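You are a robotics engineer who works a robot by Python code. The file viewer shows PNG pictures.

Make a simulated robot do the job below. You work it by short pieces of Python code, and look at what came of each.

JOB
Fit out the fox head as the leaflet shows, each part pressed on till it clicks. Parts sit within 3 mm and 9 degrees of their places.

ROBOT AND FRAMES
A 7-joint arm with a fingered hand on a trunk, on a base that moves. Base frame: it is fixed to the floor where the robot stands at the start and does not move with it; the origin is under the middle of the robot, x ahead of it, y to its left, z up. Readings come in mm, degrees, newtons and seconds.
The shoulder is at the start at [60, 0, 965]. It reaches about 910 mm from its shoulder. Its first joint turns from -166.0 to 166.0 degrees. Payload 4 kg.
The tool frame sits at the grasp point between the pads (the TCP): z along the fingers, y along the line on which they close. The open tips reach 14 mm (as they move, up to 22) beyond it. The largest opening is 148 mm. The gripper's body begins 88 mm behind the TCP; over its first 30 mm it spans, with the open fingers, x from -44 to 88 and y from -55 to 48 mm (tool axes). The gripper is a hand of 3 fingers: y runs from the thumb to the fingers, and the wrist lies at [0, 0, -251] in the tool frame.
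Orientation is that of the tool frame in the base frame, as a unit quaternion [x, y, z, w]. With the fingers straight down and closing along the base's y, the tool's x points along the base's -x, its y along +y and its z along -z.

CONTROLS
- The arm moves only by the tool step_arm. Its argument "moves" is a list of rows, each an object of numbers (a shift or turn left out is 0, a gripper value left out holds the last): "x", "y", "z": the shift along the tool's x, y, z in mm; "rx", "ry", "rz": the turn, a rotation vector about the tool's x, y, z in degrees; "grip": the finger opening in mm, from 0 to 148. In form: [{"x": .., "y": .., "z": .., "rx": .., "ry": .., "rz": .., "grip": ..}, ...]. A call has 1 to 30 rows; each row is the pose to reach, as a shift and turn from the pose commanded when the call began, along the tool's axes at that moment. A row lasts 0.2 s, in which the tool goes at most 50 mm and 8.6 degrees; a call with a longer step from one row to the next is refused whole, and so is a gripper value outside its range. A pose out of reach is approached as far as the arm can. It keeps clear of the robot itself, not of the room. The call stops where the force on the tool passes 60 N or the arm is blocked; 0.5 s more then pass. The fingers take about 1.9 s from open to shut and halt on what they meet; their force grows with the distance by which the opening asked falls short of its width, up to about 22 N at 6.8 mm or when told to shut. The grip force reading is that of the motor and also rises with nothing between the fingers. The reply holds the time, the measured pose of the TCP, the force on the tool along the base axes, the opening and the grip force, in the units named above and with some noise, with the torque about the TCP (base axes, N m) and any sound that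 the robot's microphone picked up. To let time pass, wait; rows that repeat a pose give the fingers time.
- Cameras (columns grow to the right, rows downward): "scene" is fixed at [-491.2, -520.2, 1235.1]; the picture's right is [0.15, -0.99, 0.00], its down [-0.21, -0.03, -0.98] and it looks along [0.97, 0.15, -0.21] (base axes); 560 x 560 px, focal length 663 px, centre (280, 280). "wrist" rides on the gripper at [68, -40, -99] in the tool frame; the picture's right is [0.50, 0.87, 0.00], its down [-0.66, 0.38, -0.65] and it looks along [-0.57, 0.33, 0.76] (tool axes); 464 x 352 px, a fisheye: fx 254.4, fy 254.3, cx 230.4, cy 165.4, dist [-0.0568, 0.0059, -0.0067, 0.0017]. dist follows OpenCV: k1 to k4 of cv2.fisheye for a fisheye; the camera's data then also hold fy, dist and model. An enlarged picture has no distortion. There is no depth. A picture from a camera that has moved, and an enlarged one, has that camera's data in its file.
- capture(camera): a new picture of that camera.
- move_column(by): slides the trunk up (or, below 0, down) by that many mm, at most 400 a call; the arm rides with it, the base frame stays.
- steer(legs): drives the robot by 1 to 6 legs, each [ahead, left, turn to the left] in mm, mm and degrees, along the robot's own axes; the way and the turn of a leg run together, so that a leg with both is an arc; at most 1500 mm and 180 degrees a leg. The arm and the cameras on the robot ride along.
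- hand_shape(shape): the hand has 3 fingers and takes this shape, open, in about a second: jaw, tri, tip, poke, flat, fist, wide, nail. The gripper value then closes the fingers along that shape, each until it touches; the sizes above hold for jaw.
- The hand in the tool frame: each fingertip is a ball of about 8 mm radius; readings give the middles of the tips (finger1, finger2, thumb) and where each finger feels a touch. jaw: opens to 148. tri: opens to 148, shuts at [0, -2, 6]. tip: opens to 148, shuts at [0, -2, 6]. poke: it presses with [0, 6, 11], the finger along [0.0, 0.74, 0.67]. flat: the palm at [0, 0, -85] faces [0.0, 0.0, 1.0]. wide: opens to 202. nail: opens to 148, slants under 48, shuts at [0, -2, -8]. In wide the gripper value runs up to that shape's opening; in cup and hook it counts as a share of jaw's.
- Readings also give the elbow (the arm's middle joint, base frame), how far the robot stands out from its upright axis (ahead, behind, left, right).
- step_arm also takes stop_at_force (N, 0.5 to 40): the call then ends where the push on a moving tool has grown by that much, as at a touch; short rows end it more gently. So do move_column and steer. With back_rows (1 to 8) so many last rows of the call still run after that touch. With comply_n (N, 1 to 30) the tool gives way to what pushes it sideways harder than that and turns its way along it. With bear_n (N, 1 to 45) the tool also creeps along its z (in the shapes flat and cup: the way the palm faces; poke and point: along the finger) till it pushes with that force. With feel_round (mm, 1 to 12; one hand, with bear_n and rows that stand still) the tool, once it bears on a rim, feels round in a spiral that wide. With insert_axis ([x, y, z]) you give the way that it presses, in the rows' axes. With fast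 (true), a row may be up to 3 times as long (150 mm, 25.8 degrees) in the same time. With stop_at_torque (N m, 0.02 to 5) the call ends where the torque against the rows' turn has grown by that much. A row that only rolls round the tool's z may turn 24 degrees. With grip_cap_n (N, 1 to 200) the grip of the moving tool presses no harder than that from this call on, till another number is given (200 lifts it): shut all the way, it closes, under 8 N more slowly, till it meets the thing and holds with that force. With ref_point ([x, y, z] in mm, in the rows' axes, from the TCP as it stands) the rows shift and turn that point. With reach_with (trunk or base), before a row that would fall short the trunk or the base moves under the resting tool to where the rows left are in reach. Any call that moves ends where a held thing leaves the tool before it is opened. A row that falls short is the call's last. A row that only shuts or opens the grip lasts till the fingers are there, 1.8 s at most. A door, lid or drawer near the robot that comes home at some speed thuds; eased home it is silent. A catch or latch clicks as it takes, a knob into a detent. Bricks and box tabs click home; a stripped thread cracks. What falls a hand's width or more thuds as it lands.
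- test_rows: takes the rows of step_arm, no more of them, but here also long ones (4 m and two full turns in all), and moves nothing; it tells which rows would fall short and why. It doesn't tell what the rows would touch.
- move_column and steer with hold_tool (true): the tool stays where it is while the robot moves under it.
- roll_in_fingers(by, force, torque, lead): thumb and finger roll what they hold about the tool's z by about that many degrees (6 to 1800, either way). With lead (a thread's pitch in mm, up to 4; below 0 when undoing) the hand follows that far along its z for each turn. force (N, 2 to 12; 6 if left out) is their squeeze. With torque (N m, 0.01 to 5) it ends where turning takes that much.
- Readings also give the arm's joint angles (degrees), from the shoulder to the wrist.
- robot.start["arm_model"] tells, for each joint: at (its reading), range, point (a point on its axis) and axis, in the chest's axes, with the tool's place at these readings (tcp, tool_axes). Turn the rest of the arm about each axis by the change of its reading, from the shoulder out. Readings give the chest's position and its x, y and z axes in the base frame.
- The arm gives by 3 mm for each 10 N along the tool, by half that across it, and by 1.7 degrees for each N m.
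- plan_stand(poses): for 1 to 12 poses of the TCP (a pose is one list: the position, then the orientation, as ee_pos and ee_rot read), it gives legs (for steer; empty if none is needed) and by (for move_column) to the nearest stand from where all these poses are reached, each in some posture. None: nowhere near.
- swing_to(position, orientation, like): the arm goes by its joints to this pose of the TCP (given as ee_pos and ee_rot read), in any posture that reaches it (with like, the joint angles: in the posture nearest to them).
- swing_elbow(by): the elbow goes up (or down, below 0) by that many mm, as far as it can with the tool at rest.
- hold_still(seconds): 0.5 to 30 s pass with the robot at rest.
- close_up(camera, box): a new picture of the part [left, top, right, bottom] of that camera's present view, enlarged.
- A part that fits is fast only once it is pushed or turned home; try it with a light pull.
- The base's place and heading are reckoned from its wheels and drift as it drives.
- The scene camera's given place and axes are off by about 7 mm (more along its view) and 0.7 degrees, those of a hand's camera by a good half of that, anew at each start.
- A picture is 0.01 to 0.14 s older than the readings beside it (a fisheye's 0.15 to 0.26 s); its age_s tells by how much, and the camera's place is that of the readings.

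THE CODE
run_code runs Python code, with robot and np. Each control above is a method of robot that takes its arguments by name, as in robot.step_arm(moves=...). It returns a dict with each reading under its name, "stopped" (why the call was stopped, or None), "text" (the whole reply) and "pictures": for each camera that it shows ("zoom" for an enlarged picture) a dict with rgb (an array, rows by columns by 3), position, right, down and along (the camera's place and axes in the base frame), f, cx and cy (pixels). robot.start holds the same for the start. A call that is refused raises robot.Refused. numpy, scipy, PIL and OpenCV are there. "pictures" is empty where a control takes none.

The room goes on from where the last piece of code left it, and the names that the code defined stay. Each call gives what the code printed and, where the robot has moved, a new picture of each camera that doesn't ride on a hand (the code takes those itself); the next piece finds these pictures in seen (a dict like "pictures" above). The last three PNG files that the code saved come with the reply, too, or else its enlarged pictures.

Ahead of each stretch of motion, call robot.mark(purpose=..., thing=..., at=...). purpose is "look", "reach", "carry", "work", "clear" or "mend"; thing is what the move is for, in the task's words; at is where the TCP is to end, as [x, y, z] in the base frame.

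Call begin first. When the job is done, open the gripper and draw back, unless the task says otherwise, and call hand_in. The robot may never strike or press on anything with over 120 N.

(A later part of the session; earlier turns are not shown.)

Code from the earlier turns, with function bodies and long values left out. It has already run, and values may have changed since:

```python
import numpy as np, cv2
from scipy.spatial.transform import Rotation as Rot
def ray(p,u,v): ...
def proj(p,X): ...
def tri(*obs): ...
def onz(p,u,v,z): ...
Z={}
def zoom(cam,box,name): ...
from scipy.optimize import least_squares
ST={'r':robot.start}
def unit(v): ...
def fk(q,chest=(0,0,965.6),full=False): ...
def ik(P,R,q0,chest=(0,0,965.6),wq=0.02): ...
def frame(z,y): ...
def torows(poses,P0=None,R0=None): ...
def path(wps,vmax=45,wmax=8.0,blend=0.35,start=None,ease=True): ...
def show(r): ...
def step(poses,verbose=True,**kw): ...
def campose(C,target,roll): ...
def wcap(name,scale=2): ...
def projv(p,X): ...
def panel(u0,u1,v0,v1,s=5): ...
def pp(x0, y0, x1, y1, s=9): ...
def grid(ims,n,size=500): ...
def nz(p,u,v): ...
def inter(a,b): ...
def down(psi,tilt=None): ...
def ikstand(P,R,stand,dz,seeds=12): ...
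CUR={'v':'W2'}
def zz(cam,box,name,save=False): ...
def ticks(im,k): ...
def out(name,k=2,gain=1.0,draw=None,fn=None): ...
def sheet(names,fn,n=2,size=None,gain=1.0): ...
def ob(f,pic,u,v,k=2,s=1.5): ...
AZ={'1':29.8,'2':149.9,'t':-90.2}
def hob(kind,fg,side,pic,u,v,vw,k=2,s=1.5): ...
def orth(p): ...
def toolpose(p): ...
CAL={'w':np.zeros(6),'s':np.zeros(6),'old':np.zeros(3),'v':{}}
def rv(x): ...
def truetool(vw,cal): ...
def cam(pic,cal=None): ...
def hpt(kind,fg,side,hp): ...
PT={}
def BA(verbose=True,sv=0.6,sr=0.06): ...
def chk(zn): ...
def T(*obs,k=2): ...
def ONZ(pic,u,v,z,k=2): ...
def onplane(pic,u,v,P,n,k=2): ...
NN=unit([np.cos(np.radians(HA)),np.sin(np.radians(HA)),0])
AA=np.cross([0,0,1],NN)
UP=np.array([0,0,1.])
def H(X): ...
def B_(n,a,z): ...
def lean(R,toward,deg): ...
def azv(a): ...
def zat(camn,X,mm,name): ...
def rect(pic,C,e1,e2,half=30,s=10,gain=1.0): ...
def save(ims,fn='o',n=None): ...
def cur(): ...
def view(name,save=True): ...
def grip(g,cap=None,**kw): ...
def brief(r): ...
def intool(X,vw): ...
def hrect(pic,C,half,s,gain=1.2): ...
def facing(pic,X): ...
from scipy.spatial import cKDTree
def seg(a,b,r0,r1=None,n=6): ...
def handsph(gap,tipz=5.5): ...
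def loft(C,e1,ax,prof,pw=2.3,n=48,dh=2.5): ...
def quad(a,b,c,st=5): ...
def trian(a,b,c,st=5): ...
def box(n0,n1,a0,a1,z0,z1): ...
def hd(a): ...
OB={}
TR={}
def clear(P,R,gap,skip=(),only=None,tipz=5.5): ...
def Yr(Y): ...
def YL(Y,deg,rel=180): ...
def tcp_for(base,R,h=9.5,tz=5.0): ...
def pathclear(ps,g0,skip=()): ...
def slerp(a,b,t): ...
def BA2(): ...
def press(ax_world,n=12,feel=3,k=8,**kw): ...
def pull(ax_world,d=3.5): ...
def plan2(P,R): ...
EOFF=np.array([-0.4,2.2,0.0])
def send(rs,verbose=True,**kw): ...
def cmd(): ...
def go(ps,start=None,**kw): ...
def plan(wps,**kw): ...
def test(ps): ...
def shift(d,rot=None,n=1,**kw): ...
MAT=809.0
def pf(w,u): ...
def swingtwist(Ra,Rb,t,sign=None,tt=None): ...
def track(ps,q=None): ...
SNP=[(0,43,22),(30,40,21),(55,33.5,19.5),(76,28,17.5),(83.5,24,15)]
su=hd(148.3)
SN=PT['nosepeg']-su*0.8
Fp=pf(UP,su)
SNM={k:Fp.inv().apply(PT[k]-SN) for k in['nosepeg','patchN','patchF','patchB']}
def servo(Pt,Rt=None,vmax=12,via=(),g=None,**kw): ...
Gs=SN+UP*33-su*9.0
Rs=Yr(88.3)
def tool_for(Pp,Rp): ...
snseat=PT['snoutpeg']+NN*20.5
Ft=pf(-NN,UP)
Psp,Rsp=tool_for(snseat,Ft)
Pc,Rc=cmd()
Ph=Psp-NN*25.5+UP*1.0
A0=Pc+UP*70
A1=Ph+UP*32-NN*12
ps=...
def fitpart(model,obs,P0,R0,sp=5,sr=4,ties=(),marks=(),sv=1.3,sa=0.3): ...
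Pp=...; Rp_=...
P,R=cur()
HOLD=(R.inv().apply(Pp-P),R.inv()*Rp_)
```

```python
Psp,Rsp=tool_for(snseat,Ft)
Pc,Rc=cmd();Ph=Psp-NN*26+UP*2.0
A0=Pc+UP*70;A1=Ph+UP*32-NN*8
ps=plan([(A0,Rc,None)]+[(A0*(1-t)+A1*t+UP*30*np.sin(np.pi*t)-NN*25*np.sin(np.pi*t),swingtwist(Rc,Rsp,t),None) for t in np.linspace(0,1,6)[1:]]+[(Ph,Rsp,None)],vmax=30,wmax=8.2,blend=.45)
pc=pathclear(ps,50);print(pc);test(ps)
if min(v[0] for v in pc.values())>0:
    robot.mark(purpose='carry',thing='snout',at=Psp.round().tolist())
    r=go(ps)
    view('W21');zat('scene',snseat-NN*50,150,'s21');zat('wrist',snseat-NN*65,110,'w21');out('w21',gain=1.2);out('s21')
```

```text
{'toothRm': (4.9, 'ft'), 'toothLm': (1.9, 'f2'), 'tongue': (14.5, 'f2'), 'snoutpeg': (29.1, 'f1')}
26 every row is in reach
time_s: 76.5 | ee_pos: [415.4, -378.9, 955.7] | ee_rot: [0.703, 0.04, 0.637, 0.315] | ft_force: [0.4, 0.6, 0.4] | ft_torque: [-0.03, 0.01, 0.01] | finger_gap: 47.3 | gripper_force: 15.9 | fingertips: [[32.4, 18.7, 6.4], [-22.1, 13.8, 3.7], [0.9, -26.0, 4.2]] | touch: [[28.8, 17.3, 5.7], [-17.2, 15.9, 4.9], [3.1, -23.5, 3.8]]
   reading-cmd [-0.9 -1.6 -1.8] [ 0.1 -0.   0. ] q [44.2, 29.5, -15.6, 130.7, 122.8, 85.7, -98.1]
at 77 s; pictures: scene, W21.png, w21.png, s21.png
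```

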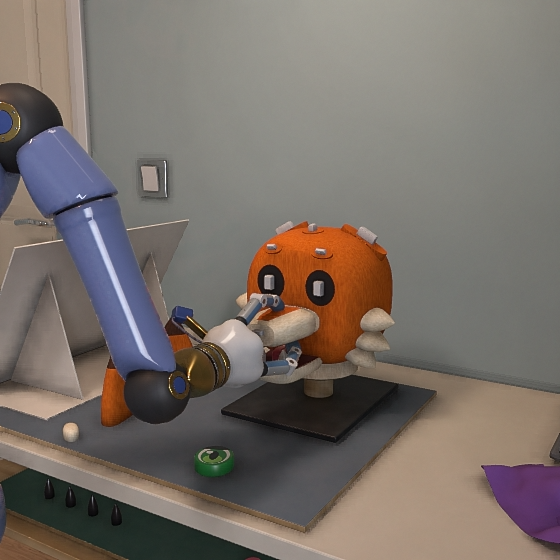

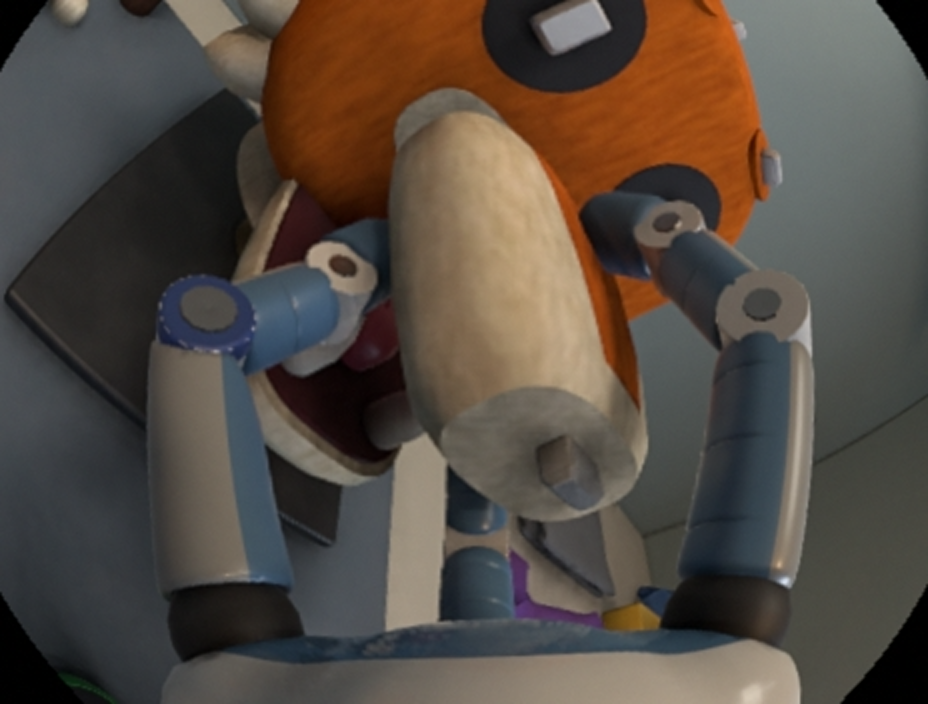

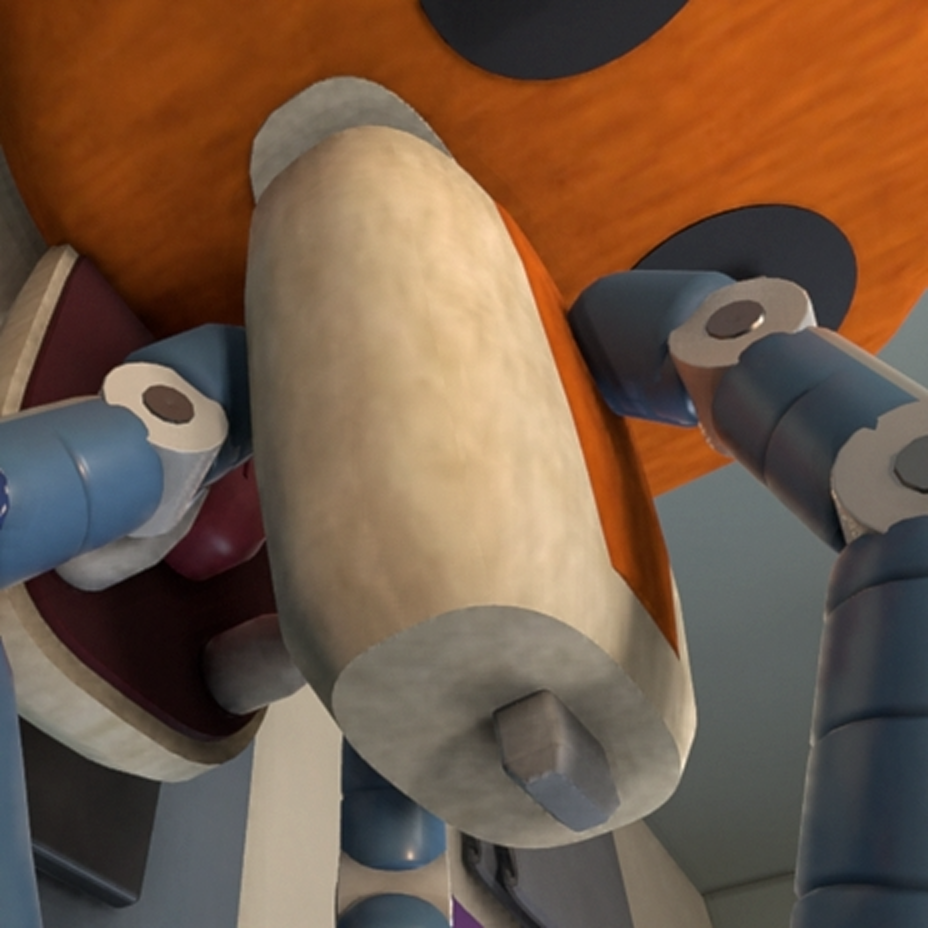

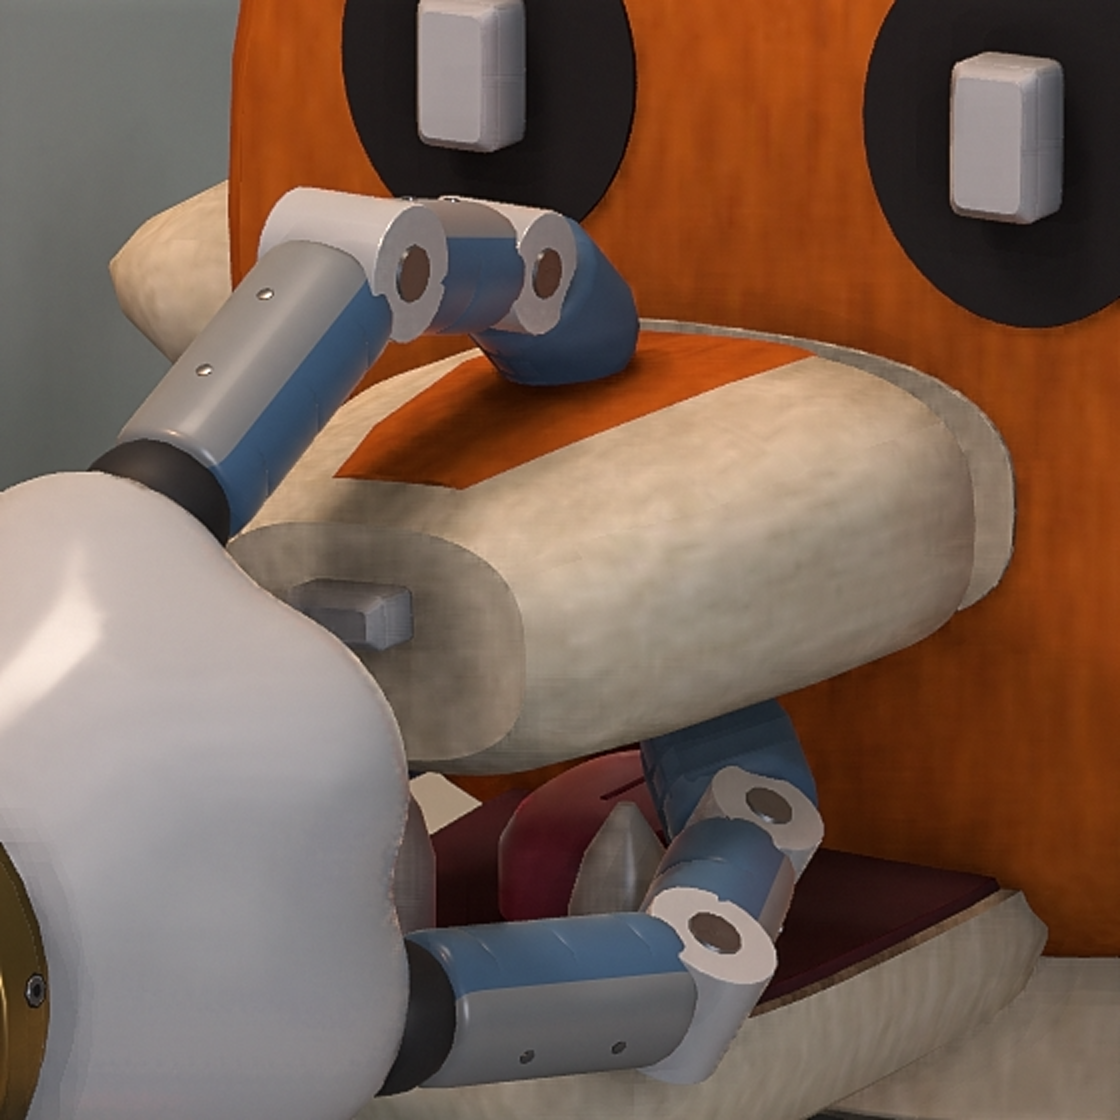

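```python
zat('wrist',PT['eyeR'],60,'w21e');zz('wrist',[350,45,410,105],'w21t');zz('wrist',[335,0,395,60],'w21b')
zz('scene',[260,205,353,298],'sTop2')
sheet(['w21e','w21t','w21b'],'sh',3,gain=1.2);out('sTop2')
```

```text
at 77 s; pictures: sh.png, sTop2.png
```

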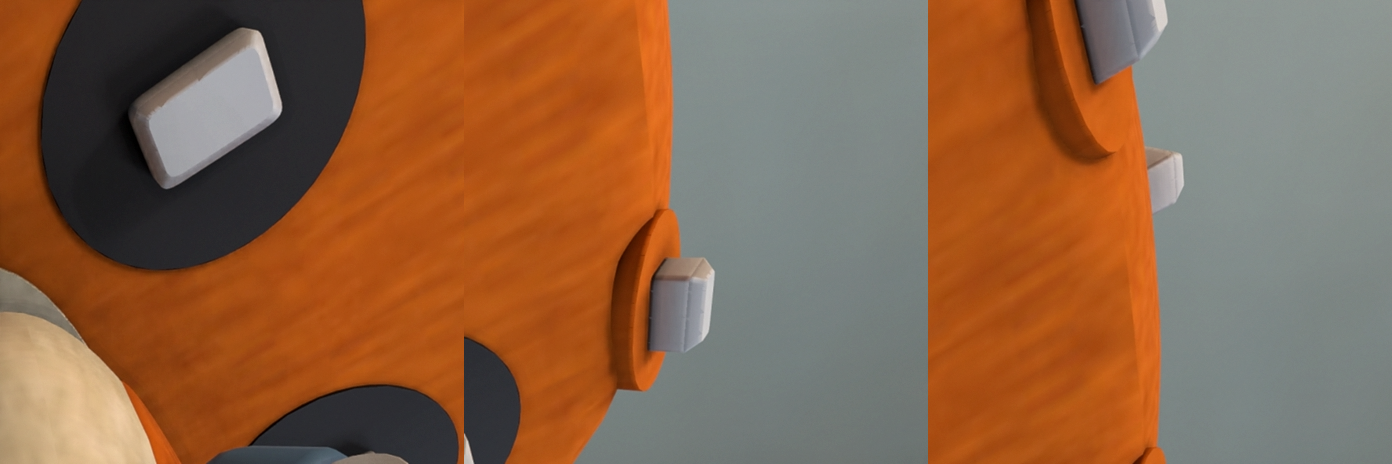

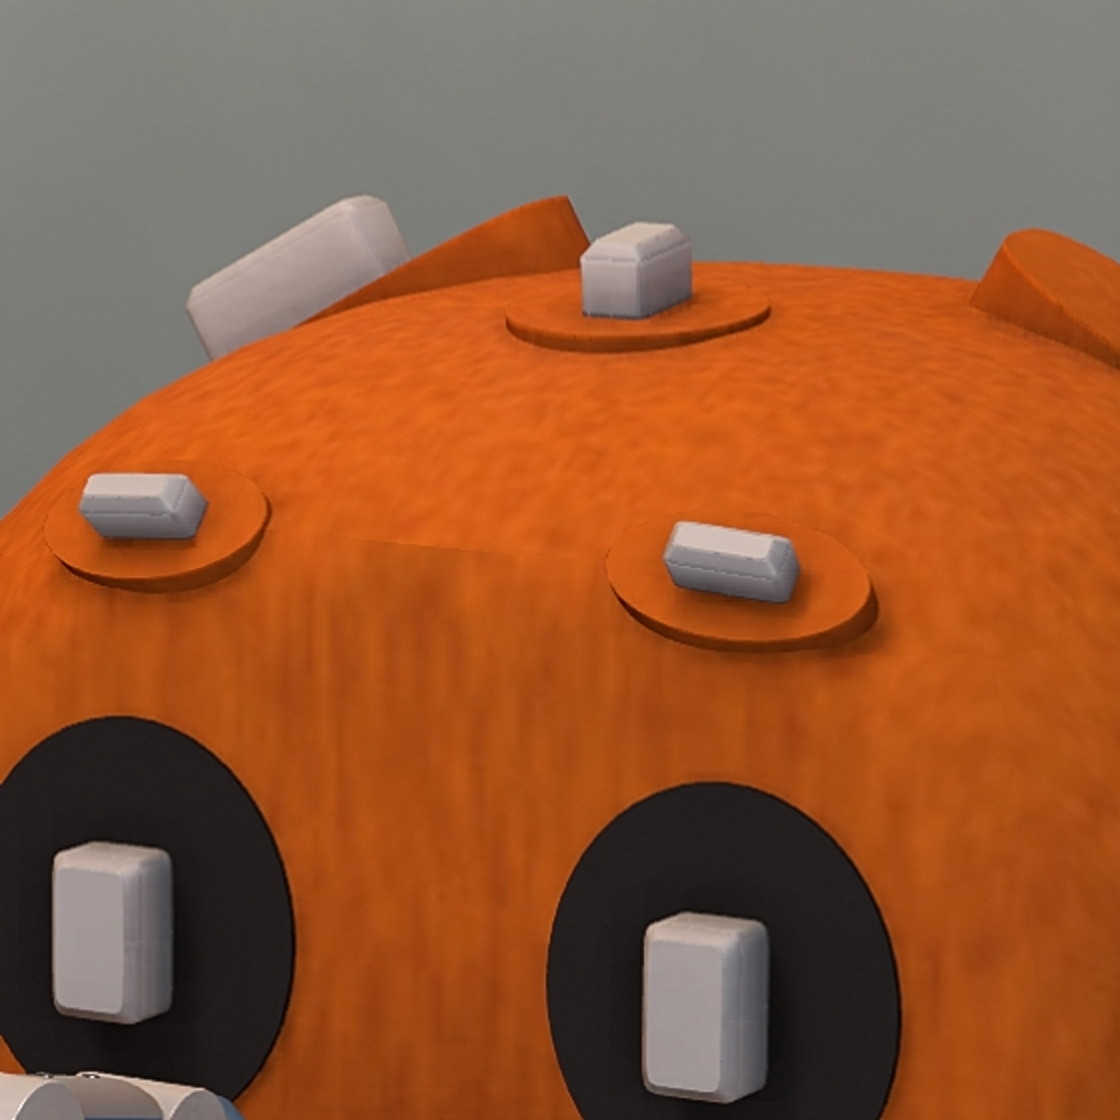

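```python
ob('eyeR','w21e',208.2,113.5,1,2);ob('browL','w21t',248,301,1,4);ob('browL','sTop2',725,536);ob('browR','sTop2',126,484)
ob('jawR','w21',79,257,2,2);ob('jawR','sjaw',367,645);ob('jawR','w4jaw',662,852,2,2)
BA2()
for k in['snoutpeg','eyeL','eyeR','browL','browR','toothL','toothR']:print(k,H(PT[k]))
snseat=PT['snoutpeg']+NN*20.5
SNM['patchB2']=np.array([21,-20.2,1.9])
Pp,Rp_=fitpart(SNM,[('nosepeg','w21',568,802,2),('patchN','w21',613,569,2),('patchF','w21',679,656,2),('patchB','w21',496,202,2),('patchN','s21',334,477,2),('patchF','s21',461,490,2),('patchB2','s21',817,355,2),('nosepeg','s21',328,622,2)],snseat-NN*26,Ft,5,4,
  marks=[('eyeR','w21e',208.2,113.5,1),('jawR','w21',79,257,2)],sv=.7,sa=.2)
print(H(Pp-snseat));P,R=cur();print(H(P),H(cmd()[0]),R.inv().apply(Pp-P))
```

```text
w [2.49, -3.91, -2.23, -0.39, -0.18, 0.62] s [-2.11, 3.99, -5.67, -0.08, -0.44, -0.48] W21 [0.19, 0.23, 0.38, 0.08, -0.05, 0.02]
snoutpeg [ 565.2 -191.4  964.9]
eyeL [ 575.1 -233.7 1018.5]
eyeR [ 575.2 -149.7 1018.5]
browL [ 583.4 -233.7 1076. ]
browR [ 583.9 -149.5 1075.6]
toothL [ 519.3 -210.4  919.4]
toothR [ 518.9 -172.6  919.5]
d(n,a,z) [ 0.9 -4.7  4. ] rot [-2.7  2.3 -0.3] view [-0.04, 0.14, -0.42, -0.02, -0.28, -0.04] 
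res [-0.4 -0.7  0.4 -0.4 -1.1  0.9  0.1  2.3  2.4 -0.2  0.8 -0.4 -2.8 -0.9
 -1.5 -0.5  0.4 -0.9  0.2  0.1] 
sd [0.4 0.4 0.3 0.5 0.3 0.3]
[-25.1  -4.7   4. ]
[ 526.9 -192.5  956.8] [ 526.8 -190.1  957.5] [ 8.7  8.4 33.8]
at 77 s; pictures: none, as the robot has not moved
```

```python
HOLD=(R.inv().apply(Pp-P),R.inv()*Rp_)
gaps=[59,36,36]
print('now',clear(P,R,gaps,tipz=4))
for nm,Rq in [('full',Ft),('keep',Rp_),('half',slerp(Rp_,Ft,.4))]:
    for d in(23,21,15):
        print(nm,d,clear(*tool_for(snseat-NN*d+UP*.5,Rq),gaps,tipz=4,only=['toothLm','toothRm','tongue']))
```

```text
now {'tongue': (14.1, 'ft'), 'snoutpeg': (28.5, 'ft'), 'toothRm': (0.3, 'ft'), 'toothLm': (0.8, 'f2')}
full 23 {'tongue': (6.0, 'f2'), 'toothRm': (4.4, 'ft'), 'toothLm': (-5.7, 'f2')}
full 21 {'tongue': (5.5, 'f2'), 'toothRm': (5.3, 'ft'), 'toothLm': (-4.6, 'f2')}
full 15 {'tongue': (4.7, 'f2'), 'toothRm': (8.4, 'ft'), 'toothLm': (-2.9, 'f2')}
keep 23 {'tongue': (8.5, 'f2'), 'toothRm': (3.1, 'ft'), 'toothLm': (-4.1, 'f2')}
keep 21 {'tongue': (8.1, 'f2'), 'toothRm': (3.8, 'ft'), 'toothLm': (-3.2, 'f2')}
keep 15 {'tongue': (7.1, 'f2'), 'toothRm': (6.9, 'ft'), 'toothLm': (-1.0, 'f2')}
half 23 {'tongue': (7.5, 'f2'), 'toothRm': (3.6, 'ft'), 'toothLm': (-4.9, 'f2')}
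half 21 {'tongue': (7.1, 'f2'), 'toothRm': (4.4, 'ft'), 'toothLm': (-3.8, 'f2')}
half 15 {'tongue': (6.1, 'f2'), 'toothRm': (7.5, 'ft'), 'toothLm': (-1.7, 'f2')}
at 77 s; pictures: none, as the robot has not moved
```

```python
def hrot(n,a,z):return Rot.from_rotvec(np.radians(n*NN+a*AA+z*UP))
for rr in [(-2.7,2.3,0),(-2.7,3,2),(-3.5,3,2.5),(-2.7,3.5,3)]:
    print(rr,[clear(*tool_for(snseat-NN*d+UP*.7-AA*.7,hrot(*rr)*Ft),gaps,tipz=4,only=['toothLm','toothRm']) for d in(22,19,14,8)])
# where the finger axles really are
Pt_,Rt_=cur()
for nm,uv,fg,side in [('f2 distal',(769,805),'2',None),('f2 mid',(716,932),'2',None)]:
    a=np.radians(AZ[fg]);et=np.array([-np.sin(a),np.cos(a),0]);er=np.array([np.cos(a),np.sin(a),0])
    for sd in(1,-1):
        X=onplane('s21',*uv,Pt_+Rt_.apply(et*8*sd),Rt_.apply(et));x=Rt_.inv().apply(X-Pt_);print(nm,sd,round(x@er,1),round(x[2],1),H(X))
```

```text
(-2.7, 2.3, 0) [{'toothRm': (2.6, 'ft'), 'toothLm': (-2.9, 'f2')}, {'toothRm': (3.9, 'ft'), 'toothLm': (-1.4, 'f2')}, {'toothRm': (6.8, 'ft'), 'toothLm': (0.2, 'f2')}, {'toothRm': (8.3, 'ft'), 'toothLm': (1.7, 'f2')}]
(-2.7, 3, 2) [{'toothRm': (1.2, 'ft'), 'toothLm': (-1.5, 'f2')}, {'toothRm': (2.3, 'ft'), 'toothLm': (0.1, 'f2')}, {'toothRm': (4.9, 'ft'), 'toothLm': (2.0, 'f2')}, {'toothRm': (6.4, 'ft'), 'toothLm': (3.8, 'f2')}]
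(-3.5, 3, 2.5) [{'toothRm': (0.3, 'ft'), 'toothLm': (-0.6, 'f2')}, {'toothRm': (1.4, 'ft'), 'toothLm': (0.9, 'f2')}, {'toothRm': (4.0, 'ft'), 'toothLm': (3.1, 'f2')}, {'toothRm': (5.3, 'ft'), 'toothLm': (4.9, 'f2')}]
(-2.7, 3.5, 3) [{'toothRm': (0.6, 'ft'), 'toothLm': (-0.7, 'f2')}, {'toothRm': (1.6, 'ft'), 'toothLm': (0.8, 'f2')}, {'toothRm': (4.0, 'ft'), 'toothLm': (3.0, 'f2')}, {'toothRm': (5.5, 'ft'), 'toothLm': (4.9, 'f2')}]
f2 distal 1 34.4 16.8 [ 543.6 -218.3  932.6]
f2 distal -1 42.1 -8.6 [ 517.8 -232.6  942.1]
f2 mid 1 46.7 -15.0 [ 511.7 -228.3  925.9]
f2 mid -1 53.9 -39.3 [ 487.  -242.2  935.6]
at 77 s; pictures: none, as the robot has not moved
```

```python
Pt,Rt=tool_for(snseat-NN*21+UP*.5-AA*.5,hrot(-2.5,2.8,2)*Ft)
robot.mark(purpose='work',thing='snout',at=(Pt+NN*21).round().tolist())
r=servo(Pt,Rt,vmax=4)
if np.linalg.norm(r['ft_force'])<6:
    r=press(NN,12,3)
view('W22',False);zat('scene',snseat-NN*40,150,'s22');zat('wrist',snseat-NN*55,110,'w22');out('w22',gain=1.2);out('s22')
```

```text
time_s: 77.4 | ee_pos: [419.8, -377.0, 954.0] | ee_rot: [0.706, 0.052, 0.639, 0.3] | ft_force: [-0.4, -0.1, -0.5] | ft_torque: [-0.04, 0.02, -0.01] | finger_gap: 47.3 | gripper_force: 16.1 | fingertips: [[32.4, 18.7, 6.4], [-21.4, 12.8, 3.4], [0.9, -26.0, 4.2]] | touch: [[28.8, 17.3, 6.3], [-16.8, 16.3, 4.9], [4.1, -20.9, 5.5]]
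   reading-cmd [-1.2 -1.  -0.3] [ 0.1  0.1 -0.2] q [44.3, 30.3, -15.7, 129.1, 120.4, 85.7, -96.9]
time_s: 82.1 | ee_pos: [440.6, -384.6, 953.7] | ee_rot: [0.688, 0.027, 0.662, 0.297] | ft_force: [-2.6, 3.9, 0.6] | mean force: [-3.26, 2.02, -0.03] | ft_torque: [-0.02, 0.0, -0.04] | finger_gap: 48.2 | gripper_force: 15.9 | fingertips: [[33.6, 18.8, 4.7], [-21.6, 12.9, 4.0], [0.9, -26.0, 4.2]] | touch: [[30.0, 16.0, 5.2], [-15.6, 15.2, 6.2], [3.4, -22.5, 4.8]] | the tool went since the first touch: [16.6, -5.2, -1.2] | heard: snap | stopped in row 8: it sank and bears again, or is held from two sides; the commanded pose is now the measured one
   reading-cmd [0. 0. 0.] [0. 0. 0.] q [43.3, 33.0, -12.8, 127.5, 125.7, 86.9, -96.0]
at 82 s; pictures: scene, w22.png, s22.png
```

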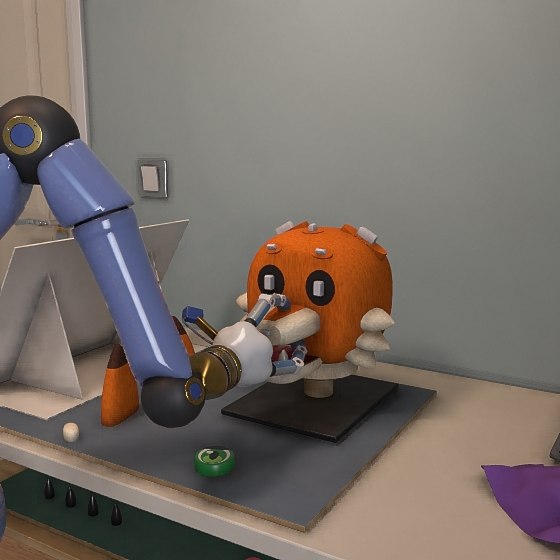

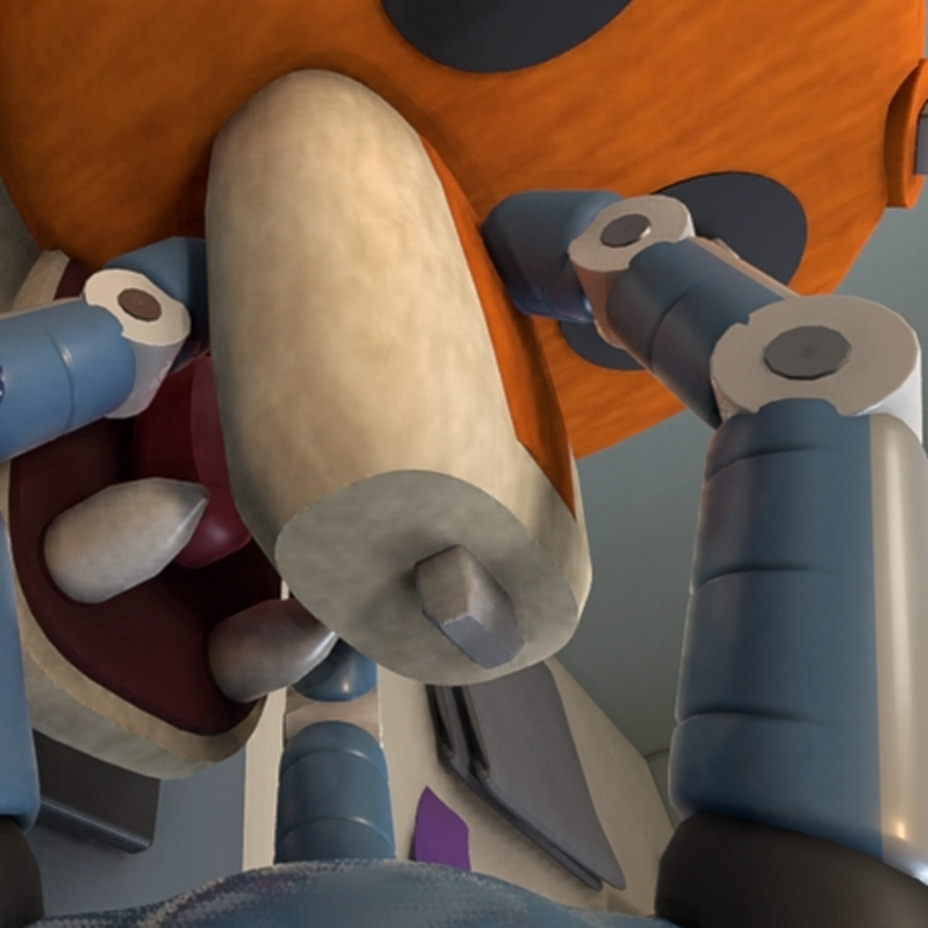

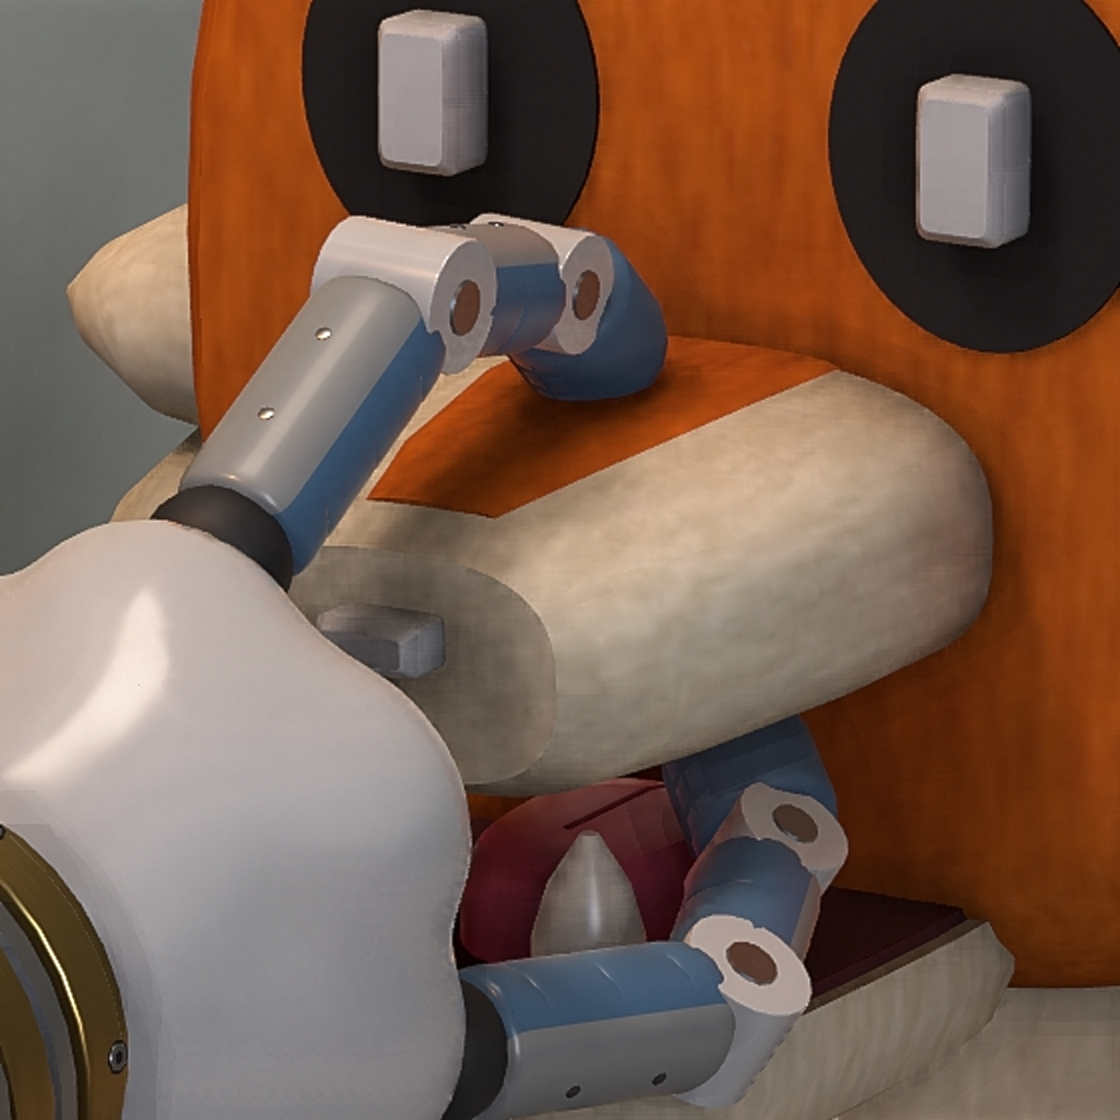

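```python
r=pull(-NN,4.5)
OB['snoutm']=loft(snseat,AA,-NN,SNP,2.8);OB['nosepegm']=box(494.5,502,-199.5,-183.5,962.5,968.5)
X,e=T(('nose1',200,238,1),('w3nose',186,262,1));print(H(X),e)
NC=X.copy();NC[2]=MAT
save([rect(p_,NC+UP*z,-AA,NN,30,7,2.5) for p_ in('nose1','w3nose') for z in(0,8,16)],n=3)
for p_ in('nose1','w3nose'):print(H(cam(p_)['position']-NC))
```

```text
time_s: 83.0 | ee_pos: [440.0, -383.3, 951.7] | ee_rot: [0.688, 0.028, 0.662, 0.297] | ft_force: [3.0, -2.4, 2.8] | mean force: [3.39, -1.72, 3.16] | ft_torque: [0.05, 0.03, -0.11] | finger_gap: 48.2 | gripper_force: 16.1 | fingertips: [[33.8, 18.2, 6.3], [-19.9, 14.0, 4.0], [0.9, -26.0, 4.2]] | touch: [[29.9, 17.0, 6.3], [-16.4, 16.0, 5.2], [3.7, -21.4, 5.2]]
   reading-cmd [ 3.6 -0.4 -2. ] [-0.1  0.   0.1] q [43.4, 32.9, -12.9, 127.7, 125.7, 87.1, -96.1]
[552.8 380.  820.4] [2.1, 2.1]
[-212.8   28.7  441.1]
[-143.6 -305.6  443.7]
at 83 s; pictures: scene, o.png
```

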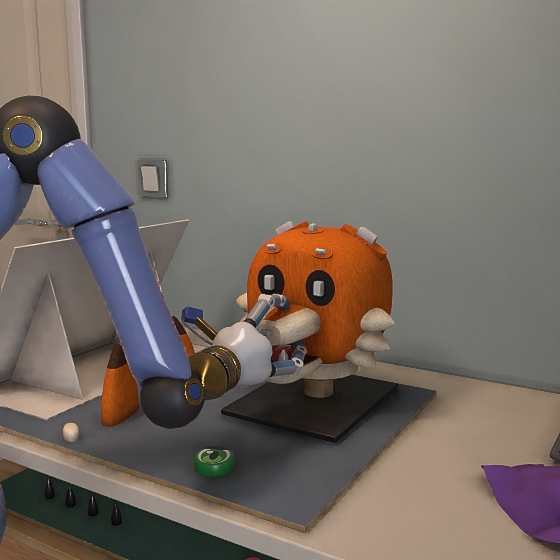

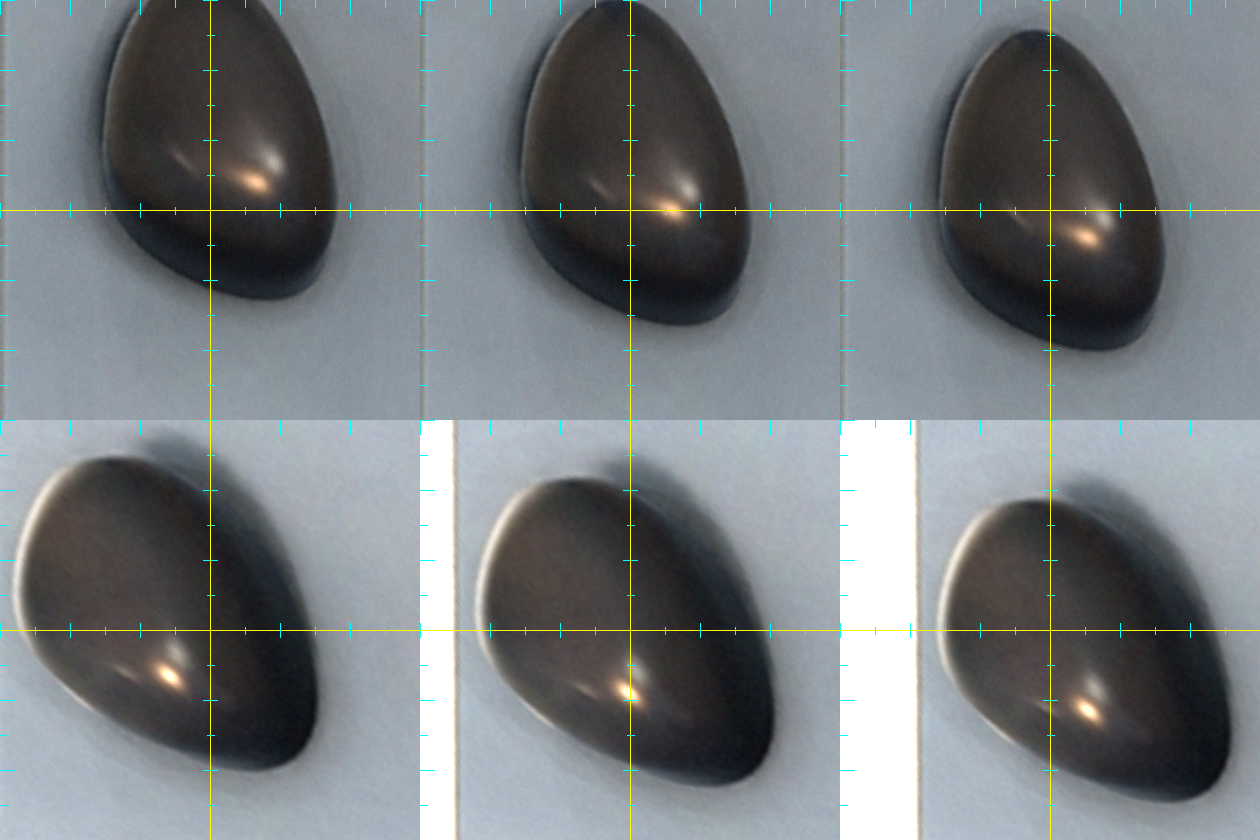

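```python
def armclear(ps,q=None,dz=0):
    r=ST['r'];q=np.array(q if q is not None else r['joint angles']);ch=np.array(r['chest axes']).T;Rc=Rot.from_matrix(ch);cp=np.array(r['chest position'])+EOFF+UP*dz;worst={}
    for p in ps:
        q,e=ik(ch.T@(p[0]-cp),Rc.inv()*p[1],q,chest=(0,0,0),wq=0.05);pts=[ch@x+cp for x in fk(q,np.zeros(3),True)[2]]
        S=seg(pts[1],pts[3],55,55,10)+seg(pts[3],pts[4],55,48,4)+seg(pts[4],pts[5],48,33,8)
        for k,v in OB.items():
            if k not in TR or TR[k][0] is not v:TR[k]=(v,cKDTree(v))
            d=(TR[k][1].query([s[0] for s in S])[0]-[s[1] for s in S]).min()
            if d<60 and d<worst.get(k,99):worst[k]=round(float(d))
    return worst,q.round(),round(e,1),H(pts[3])
NC=B_(555.5,380,MAT);Rn=Yr(-8);Gn=NC+UP*15.5
P,R=cmd()
A0=P-NN*88+UP*6;A1=B_(500,215,1135)
def plan3():
    P,R=cmd()
    mid=[(B_(440,-150,1040),swingtwist(R,Rn,.28),60),(B_(455,-40,1110),swingtwist(R,Rn,.6),60),(B_(480,110,1140),swingtwist(R,Rn,.9),60),(B_(520,280,1120),Rn,60)]
    return plan([(A0,R,84)]+mid+[(Gn+UP*120,Rn,60),(Gn+UP*35,Rn,60)],vmax=44,wmax=8.2,blend=.45)
ps=plan3();print(pathclear(ps,84),armclear(ps));test(ps)
for x in track(ps)[::3]:print(x)
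```

```text
{'tongue': (16.3, 'f2'), 'toothRm': (17.1, 'ft'), 'toothLm': (5.6, 'f2'), 'snoutm': (10.1, 'f1'), 'nosepegm': (21.7, 'f2'), 'leaflet': (25.5, 'f2')} ({'leaflet': 60}, array([ -6.,  42.,  43.,  81., -29.,  69.,  59.]), np.float64(0.0), array([ 343. ,  149.7, 1198.3]))
26 every row is in reach
([46.0, 31.0, -15.0, 131.0, 122.0, 90.0, -97.0], np.float64(0.0))
([48.0, 14.0, -23.0, 138.0, 104.0, 79.0, -92.0], np.float64(0.0))
([45.0, -11.0, -15.0, 132.0, 73.0, 52.0, -63.0], np.float64(0.0))
([49.0, -20.0, 7.0, 117.0, 37.0, 56.0, -25.0], np.float64(0.0))
([48.0, -14.0, 28.0, 97.0, 15.0, 76.0, -1.0], np.float64(0.0))
([33.0, 5.0, 47.0, 79.0, -5.0, 92.0, 24.0], np.float64(0.0))
([8.0, 22.0, 49.0, 66.0, -17.0, 98.0, 43.0], np.float64(0.0))
([-1.0, 32.0, 47.0, 71.0, -23.0, 86.0, 52.0], np.float64(0.0))
([-5.0, 41.0, 43.0, 79.0, -28.0, 71.0, 58.0], np.float64(0.0))
at 83 s; pictures: scene
```

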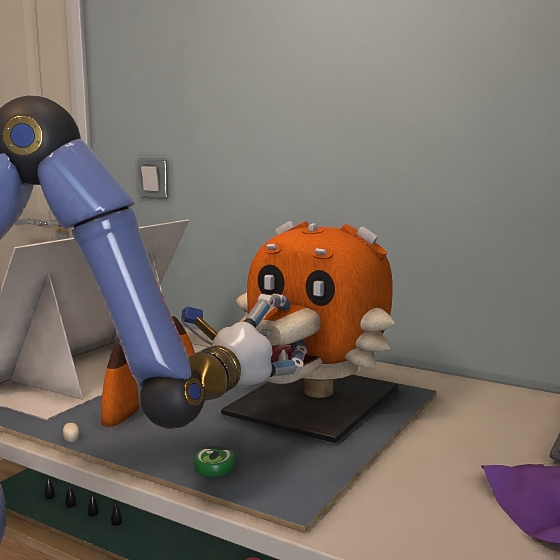

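```python
robot.mark(purpose='clear',thing='snout',at=A0.round().tolist())
r=send([dict(grip=84)],False)
ps=plan3()
robot.mark(purpose='reach',thing='nose',at=Gn.round().tolist())
r=go(ps)
view('W23');zat('wrist',NC+UP*9,75,'w23');out('w23',gain=1.8);zat('scene',snseat-NN*50,130,'sSnout');out('sSnout')
print(H(np.array(r['elbow'])))
```

```text
time_s: 91.1 | ee_pos: [658.0, 140.7, 857.6] | ee_rot: [0.867, 0.499, -0.002, 0.005] | ft_force: [-0.2, -0.2, 0.0] | ft_torque: [0.02, -0.05, -0.05] | finger_gap: 59.5 | gripper_force: 0.0 | fingertips: [[33.1, 19.2, 6.8], [-33.1, 18.9, 5.7], [0.3, -37.8, 6.4]]
   reading-cmd [-0.3  1.  -1.9] [-0.6 -0.1  0. ] q [-6.9, 41.3, 40.6, 80.9, -27.9, 68.0, 57.9]
[ 340.5  150.7 1198. ]
at 91 s; pictures: scene, W23.png, w23.png, sSnout.png
```

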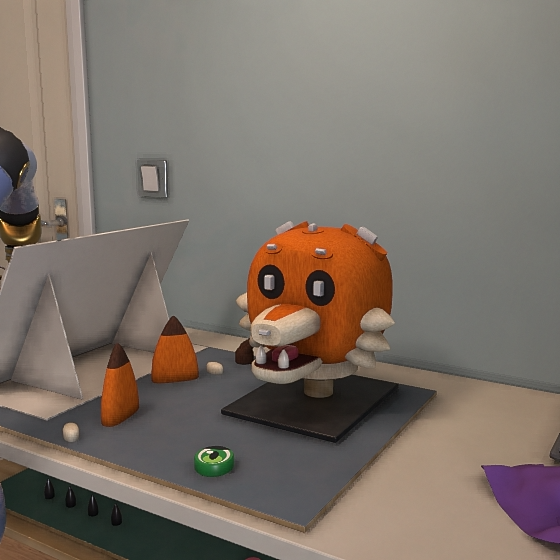

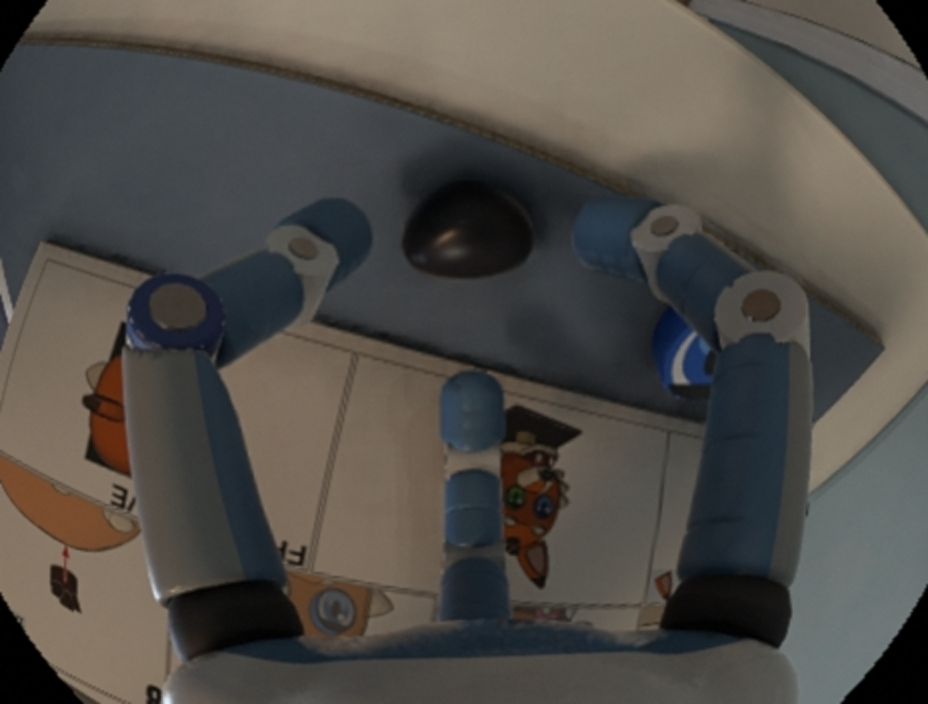

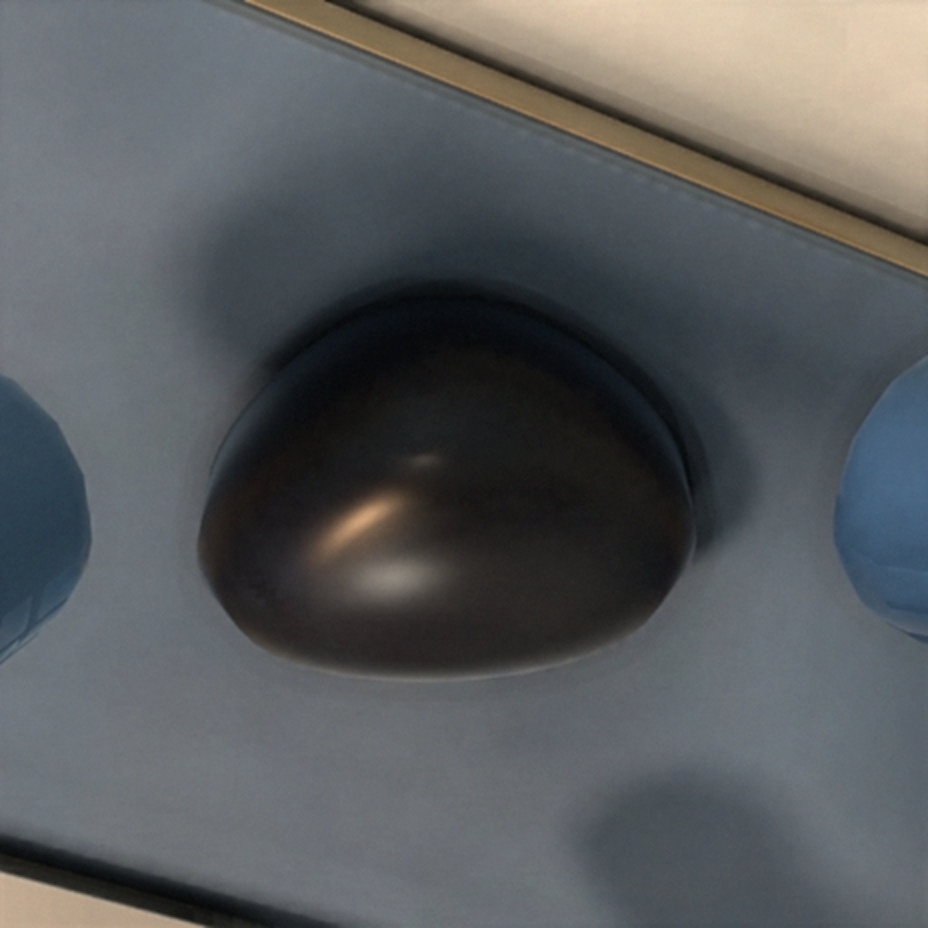

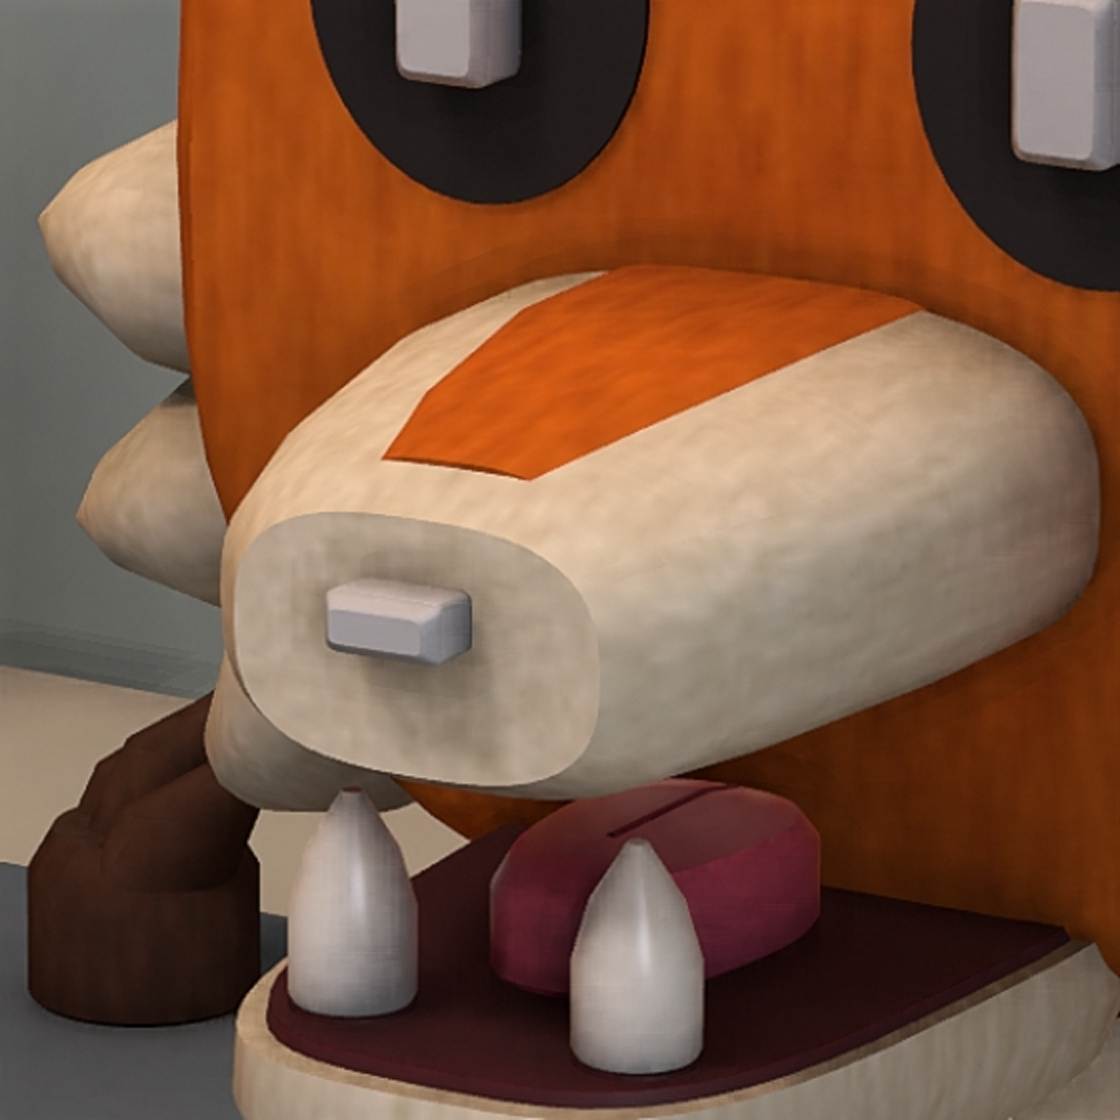

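```python
from scipy.spatial import ConvexHull
def hulldist(uv,pts):
    h=ConvexHull(uv);return (np.array(pts)@h.equations[:,:2].T+h.equations[:,2]).max(1)
def contour(pic,thr,chan=None,seed=None,n=24):
    im=Z[pic]['rgb'].astype(float);m=(thr(im)).astype('u1');m=cv2.morphologyEx(m,cv2.MORPH_OPEN,np.ones((3,3)))
    cs,_=cv2.findContours(m,cv2.RETR_EXTERNAL,cv2.CHAIN_APPROX_NONE)
    c=[c for c in cs if cv2.pointPolygonTest(c,tuple(map(float,seed)),False)>0][0][:,0]
    return c[np.linspace(0,len(c)-1,n,endpoint=False).astype(int)]+.5
def nosepts(a,b,k,h1,h2,pw=2.0):
    t=np.linspace(0,2*np.pi,48,endpoint=False);o=[]
    c,s=np.sign(np.cos(t))*np.abs(np.cos(t))**(2/pw),np.sign(np.sin(t))*np.abs(np.sin(t))**(2/pw)
    for h,sc in [(0,1),(h1,1)]+[(h1+(h2-h1)*np.sin(u),np.cos(u)) for u in(.35,.7,1.05,1.4)]:
        o.append(np.c_[b*s*sc,a*c*(1+k*s)*sc,np.full(48,h)])
    return np.vstack(o)
cn={'w23':np.array([(198,548),(213,470),(250,400),(300,350),(360,310),(440,294),(520,306),(590,346),(650,401),(685,470),(696,535),(670,595),(620,642),(540,668),(430,680),(320,670),(250,640),(215,595)])/2+.25}
cn['nose1']=np.array([(123,242),(133,213),(160,192),(205,180),(235,189),(262,215),(276,255),(272,280),(250,295),(215,299),(175,292),(140,272)])+.5
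cn['w3nose']=np.array([(145,270),(149,240),(163,222),(185,219),(213,228),(228,250),(222,275),(203,300),(182,309),(160,298)])+.5
def f(x):
    X=B_(x[0],x[1],MAT)+pf(UP,hd(x[2])).apply(nosepts(*x[3:9]));res=[]
    for i,p_ in enumerate(['w23','nose1','w3nose']):
        sh=0 if i==0 else B_(x[7+2*i],x[8+2*i],0);c=cam(p_)
        u,v=projv(c,X+sh);res+=list(hulldist(np.c_[u,v],cn[p_])/(1.5 if i<2 else 2))
    return np.r_[res,x[9:]/4,(x[8]-2.1)/.3]
s=least_squares(f,[555,380,-68,20,15,.2,12,19,2.1,0,0,0,0],diff_step=1e-4,x_scale=[1,1,2,1,1,.1,1,1,.2,1,1,1,1]);print(s.x.round(2).tolist(),s.cost,np.sqrt(np.diag(np.linalg.inv(s.jac.T@s.jac))).round(2).tolist())
NX=s.x;NP=nosepts(*NX[3:9]);NC=B_(NX[0],NX[1],MAT)
def overlay(pic,X,k=2,gain=1.5,pts=None):
    im=cv2.resize(np.clip(Z[pic]['rgb']*gain,0,255).astype('u1'),None,fx=k,fy=k,interpolation=cv2.INTER_CUBIC)
    u,v=projv(cam(pic),X);uv=np.c_[u,v]*k-.5;cv2.polylines(im,[(uv[ConvexHull(uv).vertices]*16).astype('i4')],True,(0,255,0),1,cv2.LINE_AA,4);return im
X=NC+pf(UP,hd(NX[2])).apply(NP)
save([overlay('w23',X,1),overlay('nose1',X+B_(*NX[9:11],0),1,2.),overlay('w3nose',X+B_(*NX[11:13],0),1)])
print(cur()[0]-cmd()[0])
```

```text
[554.27, 379.54, -64.89, 20.87, 14.64, 0.27, 11.8, 25.31, 1.98, 4.05, 0.91, -2.9, 2.0] 11.131335805220388 [0.16, 0.25, 0.71, 0.17, 0.25, 0.02, 1.04, 1.02, 0.06, 0.25, 0.26, 0.43, 0.65]
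[-0.8 -0.5 -0.4]
at 91 s; pictures: o.png
```

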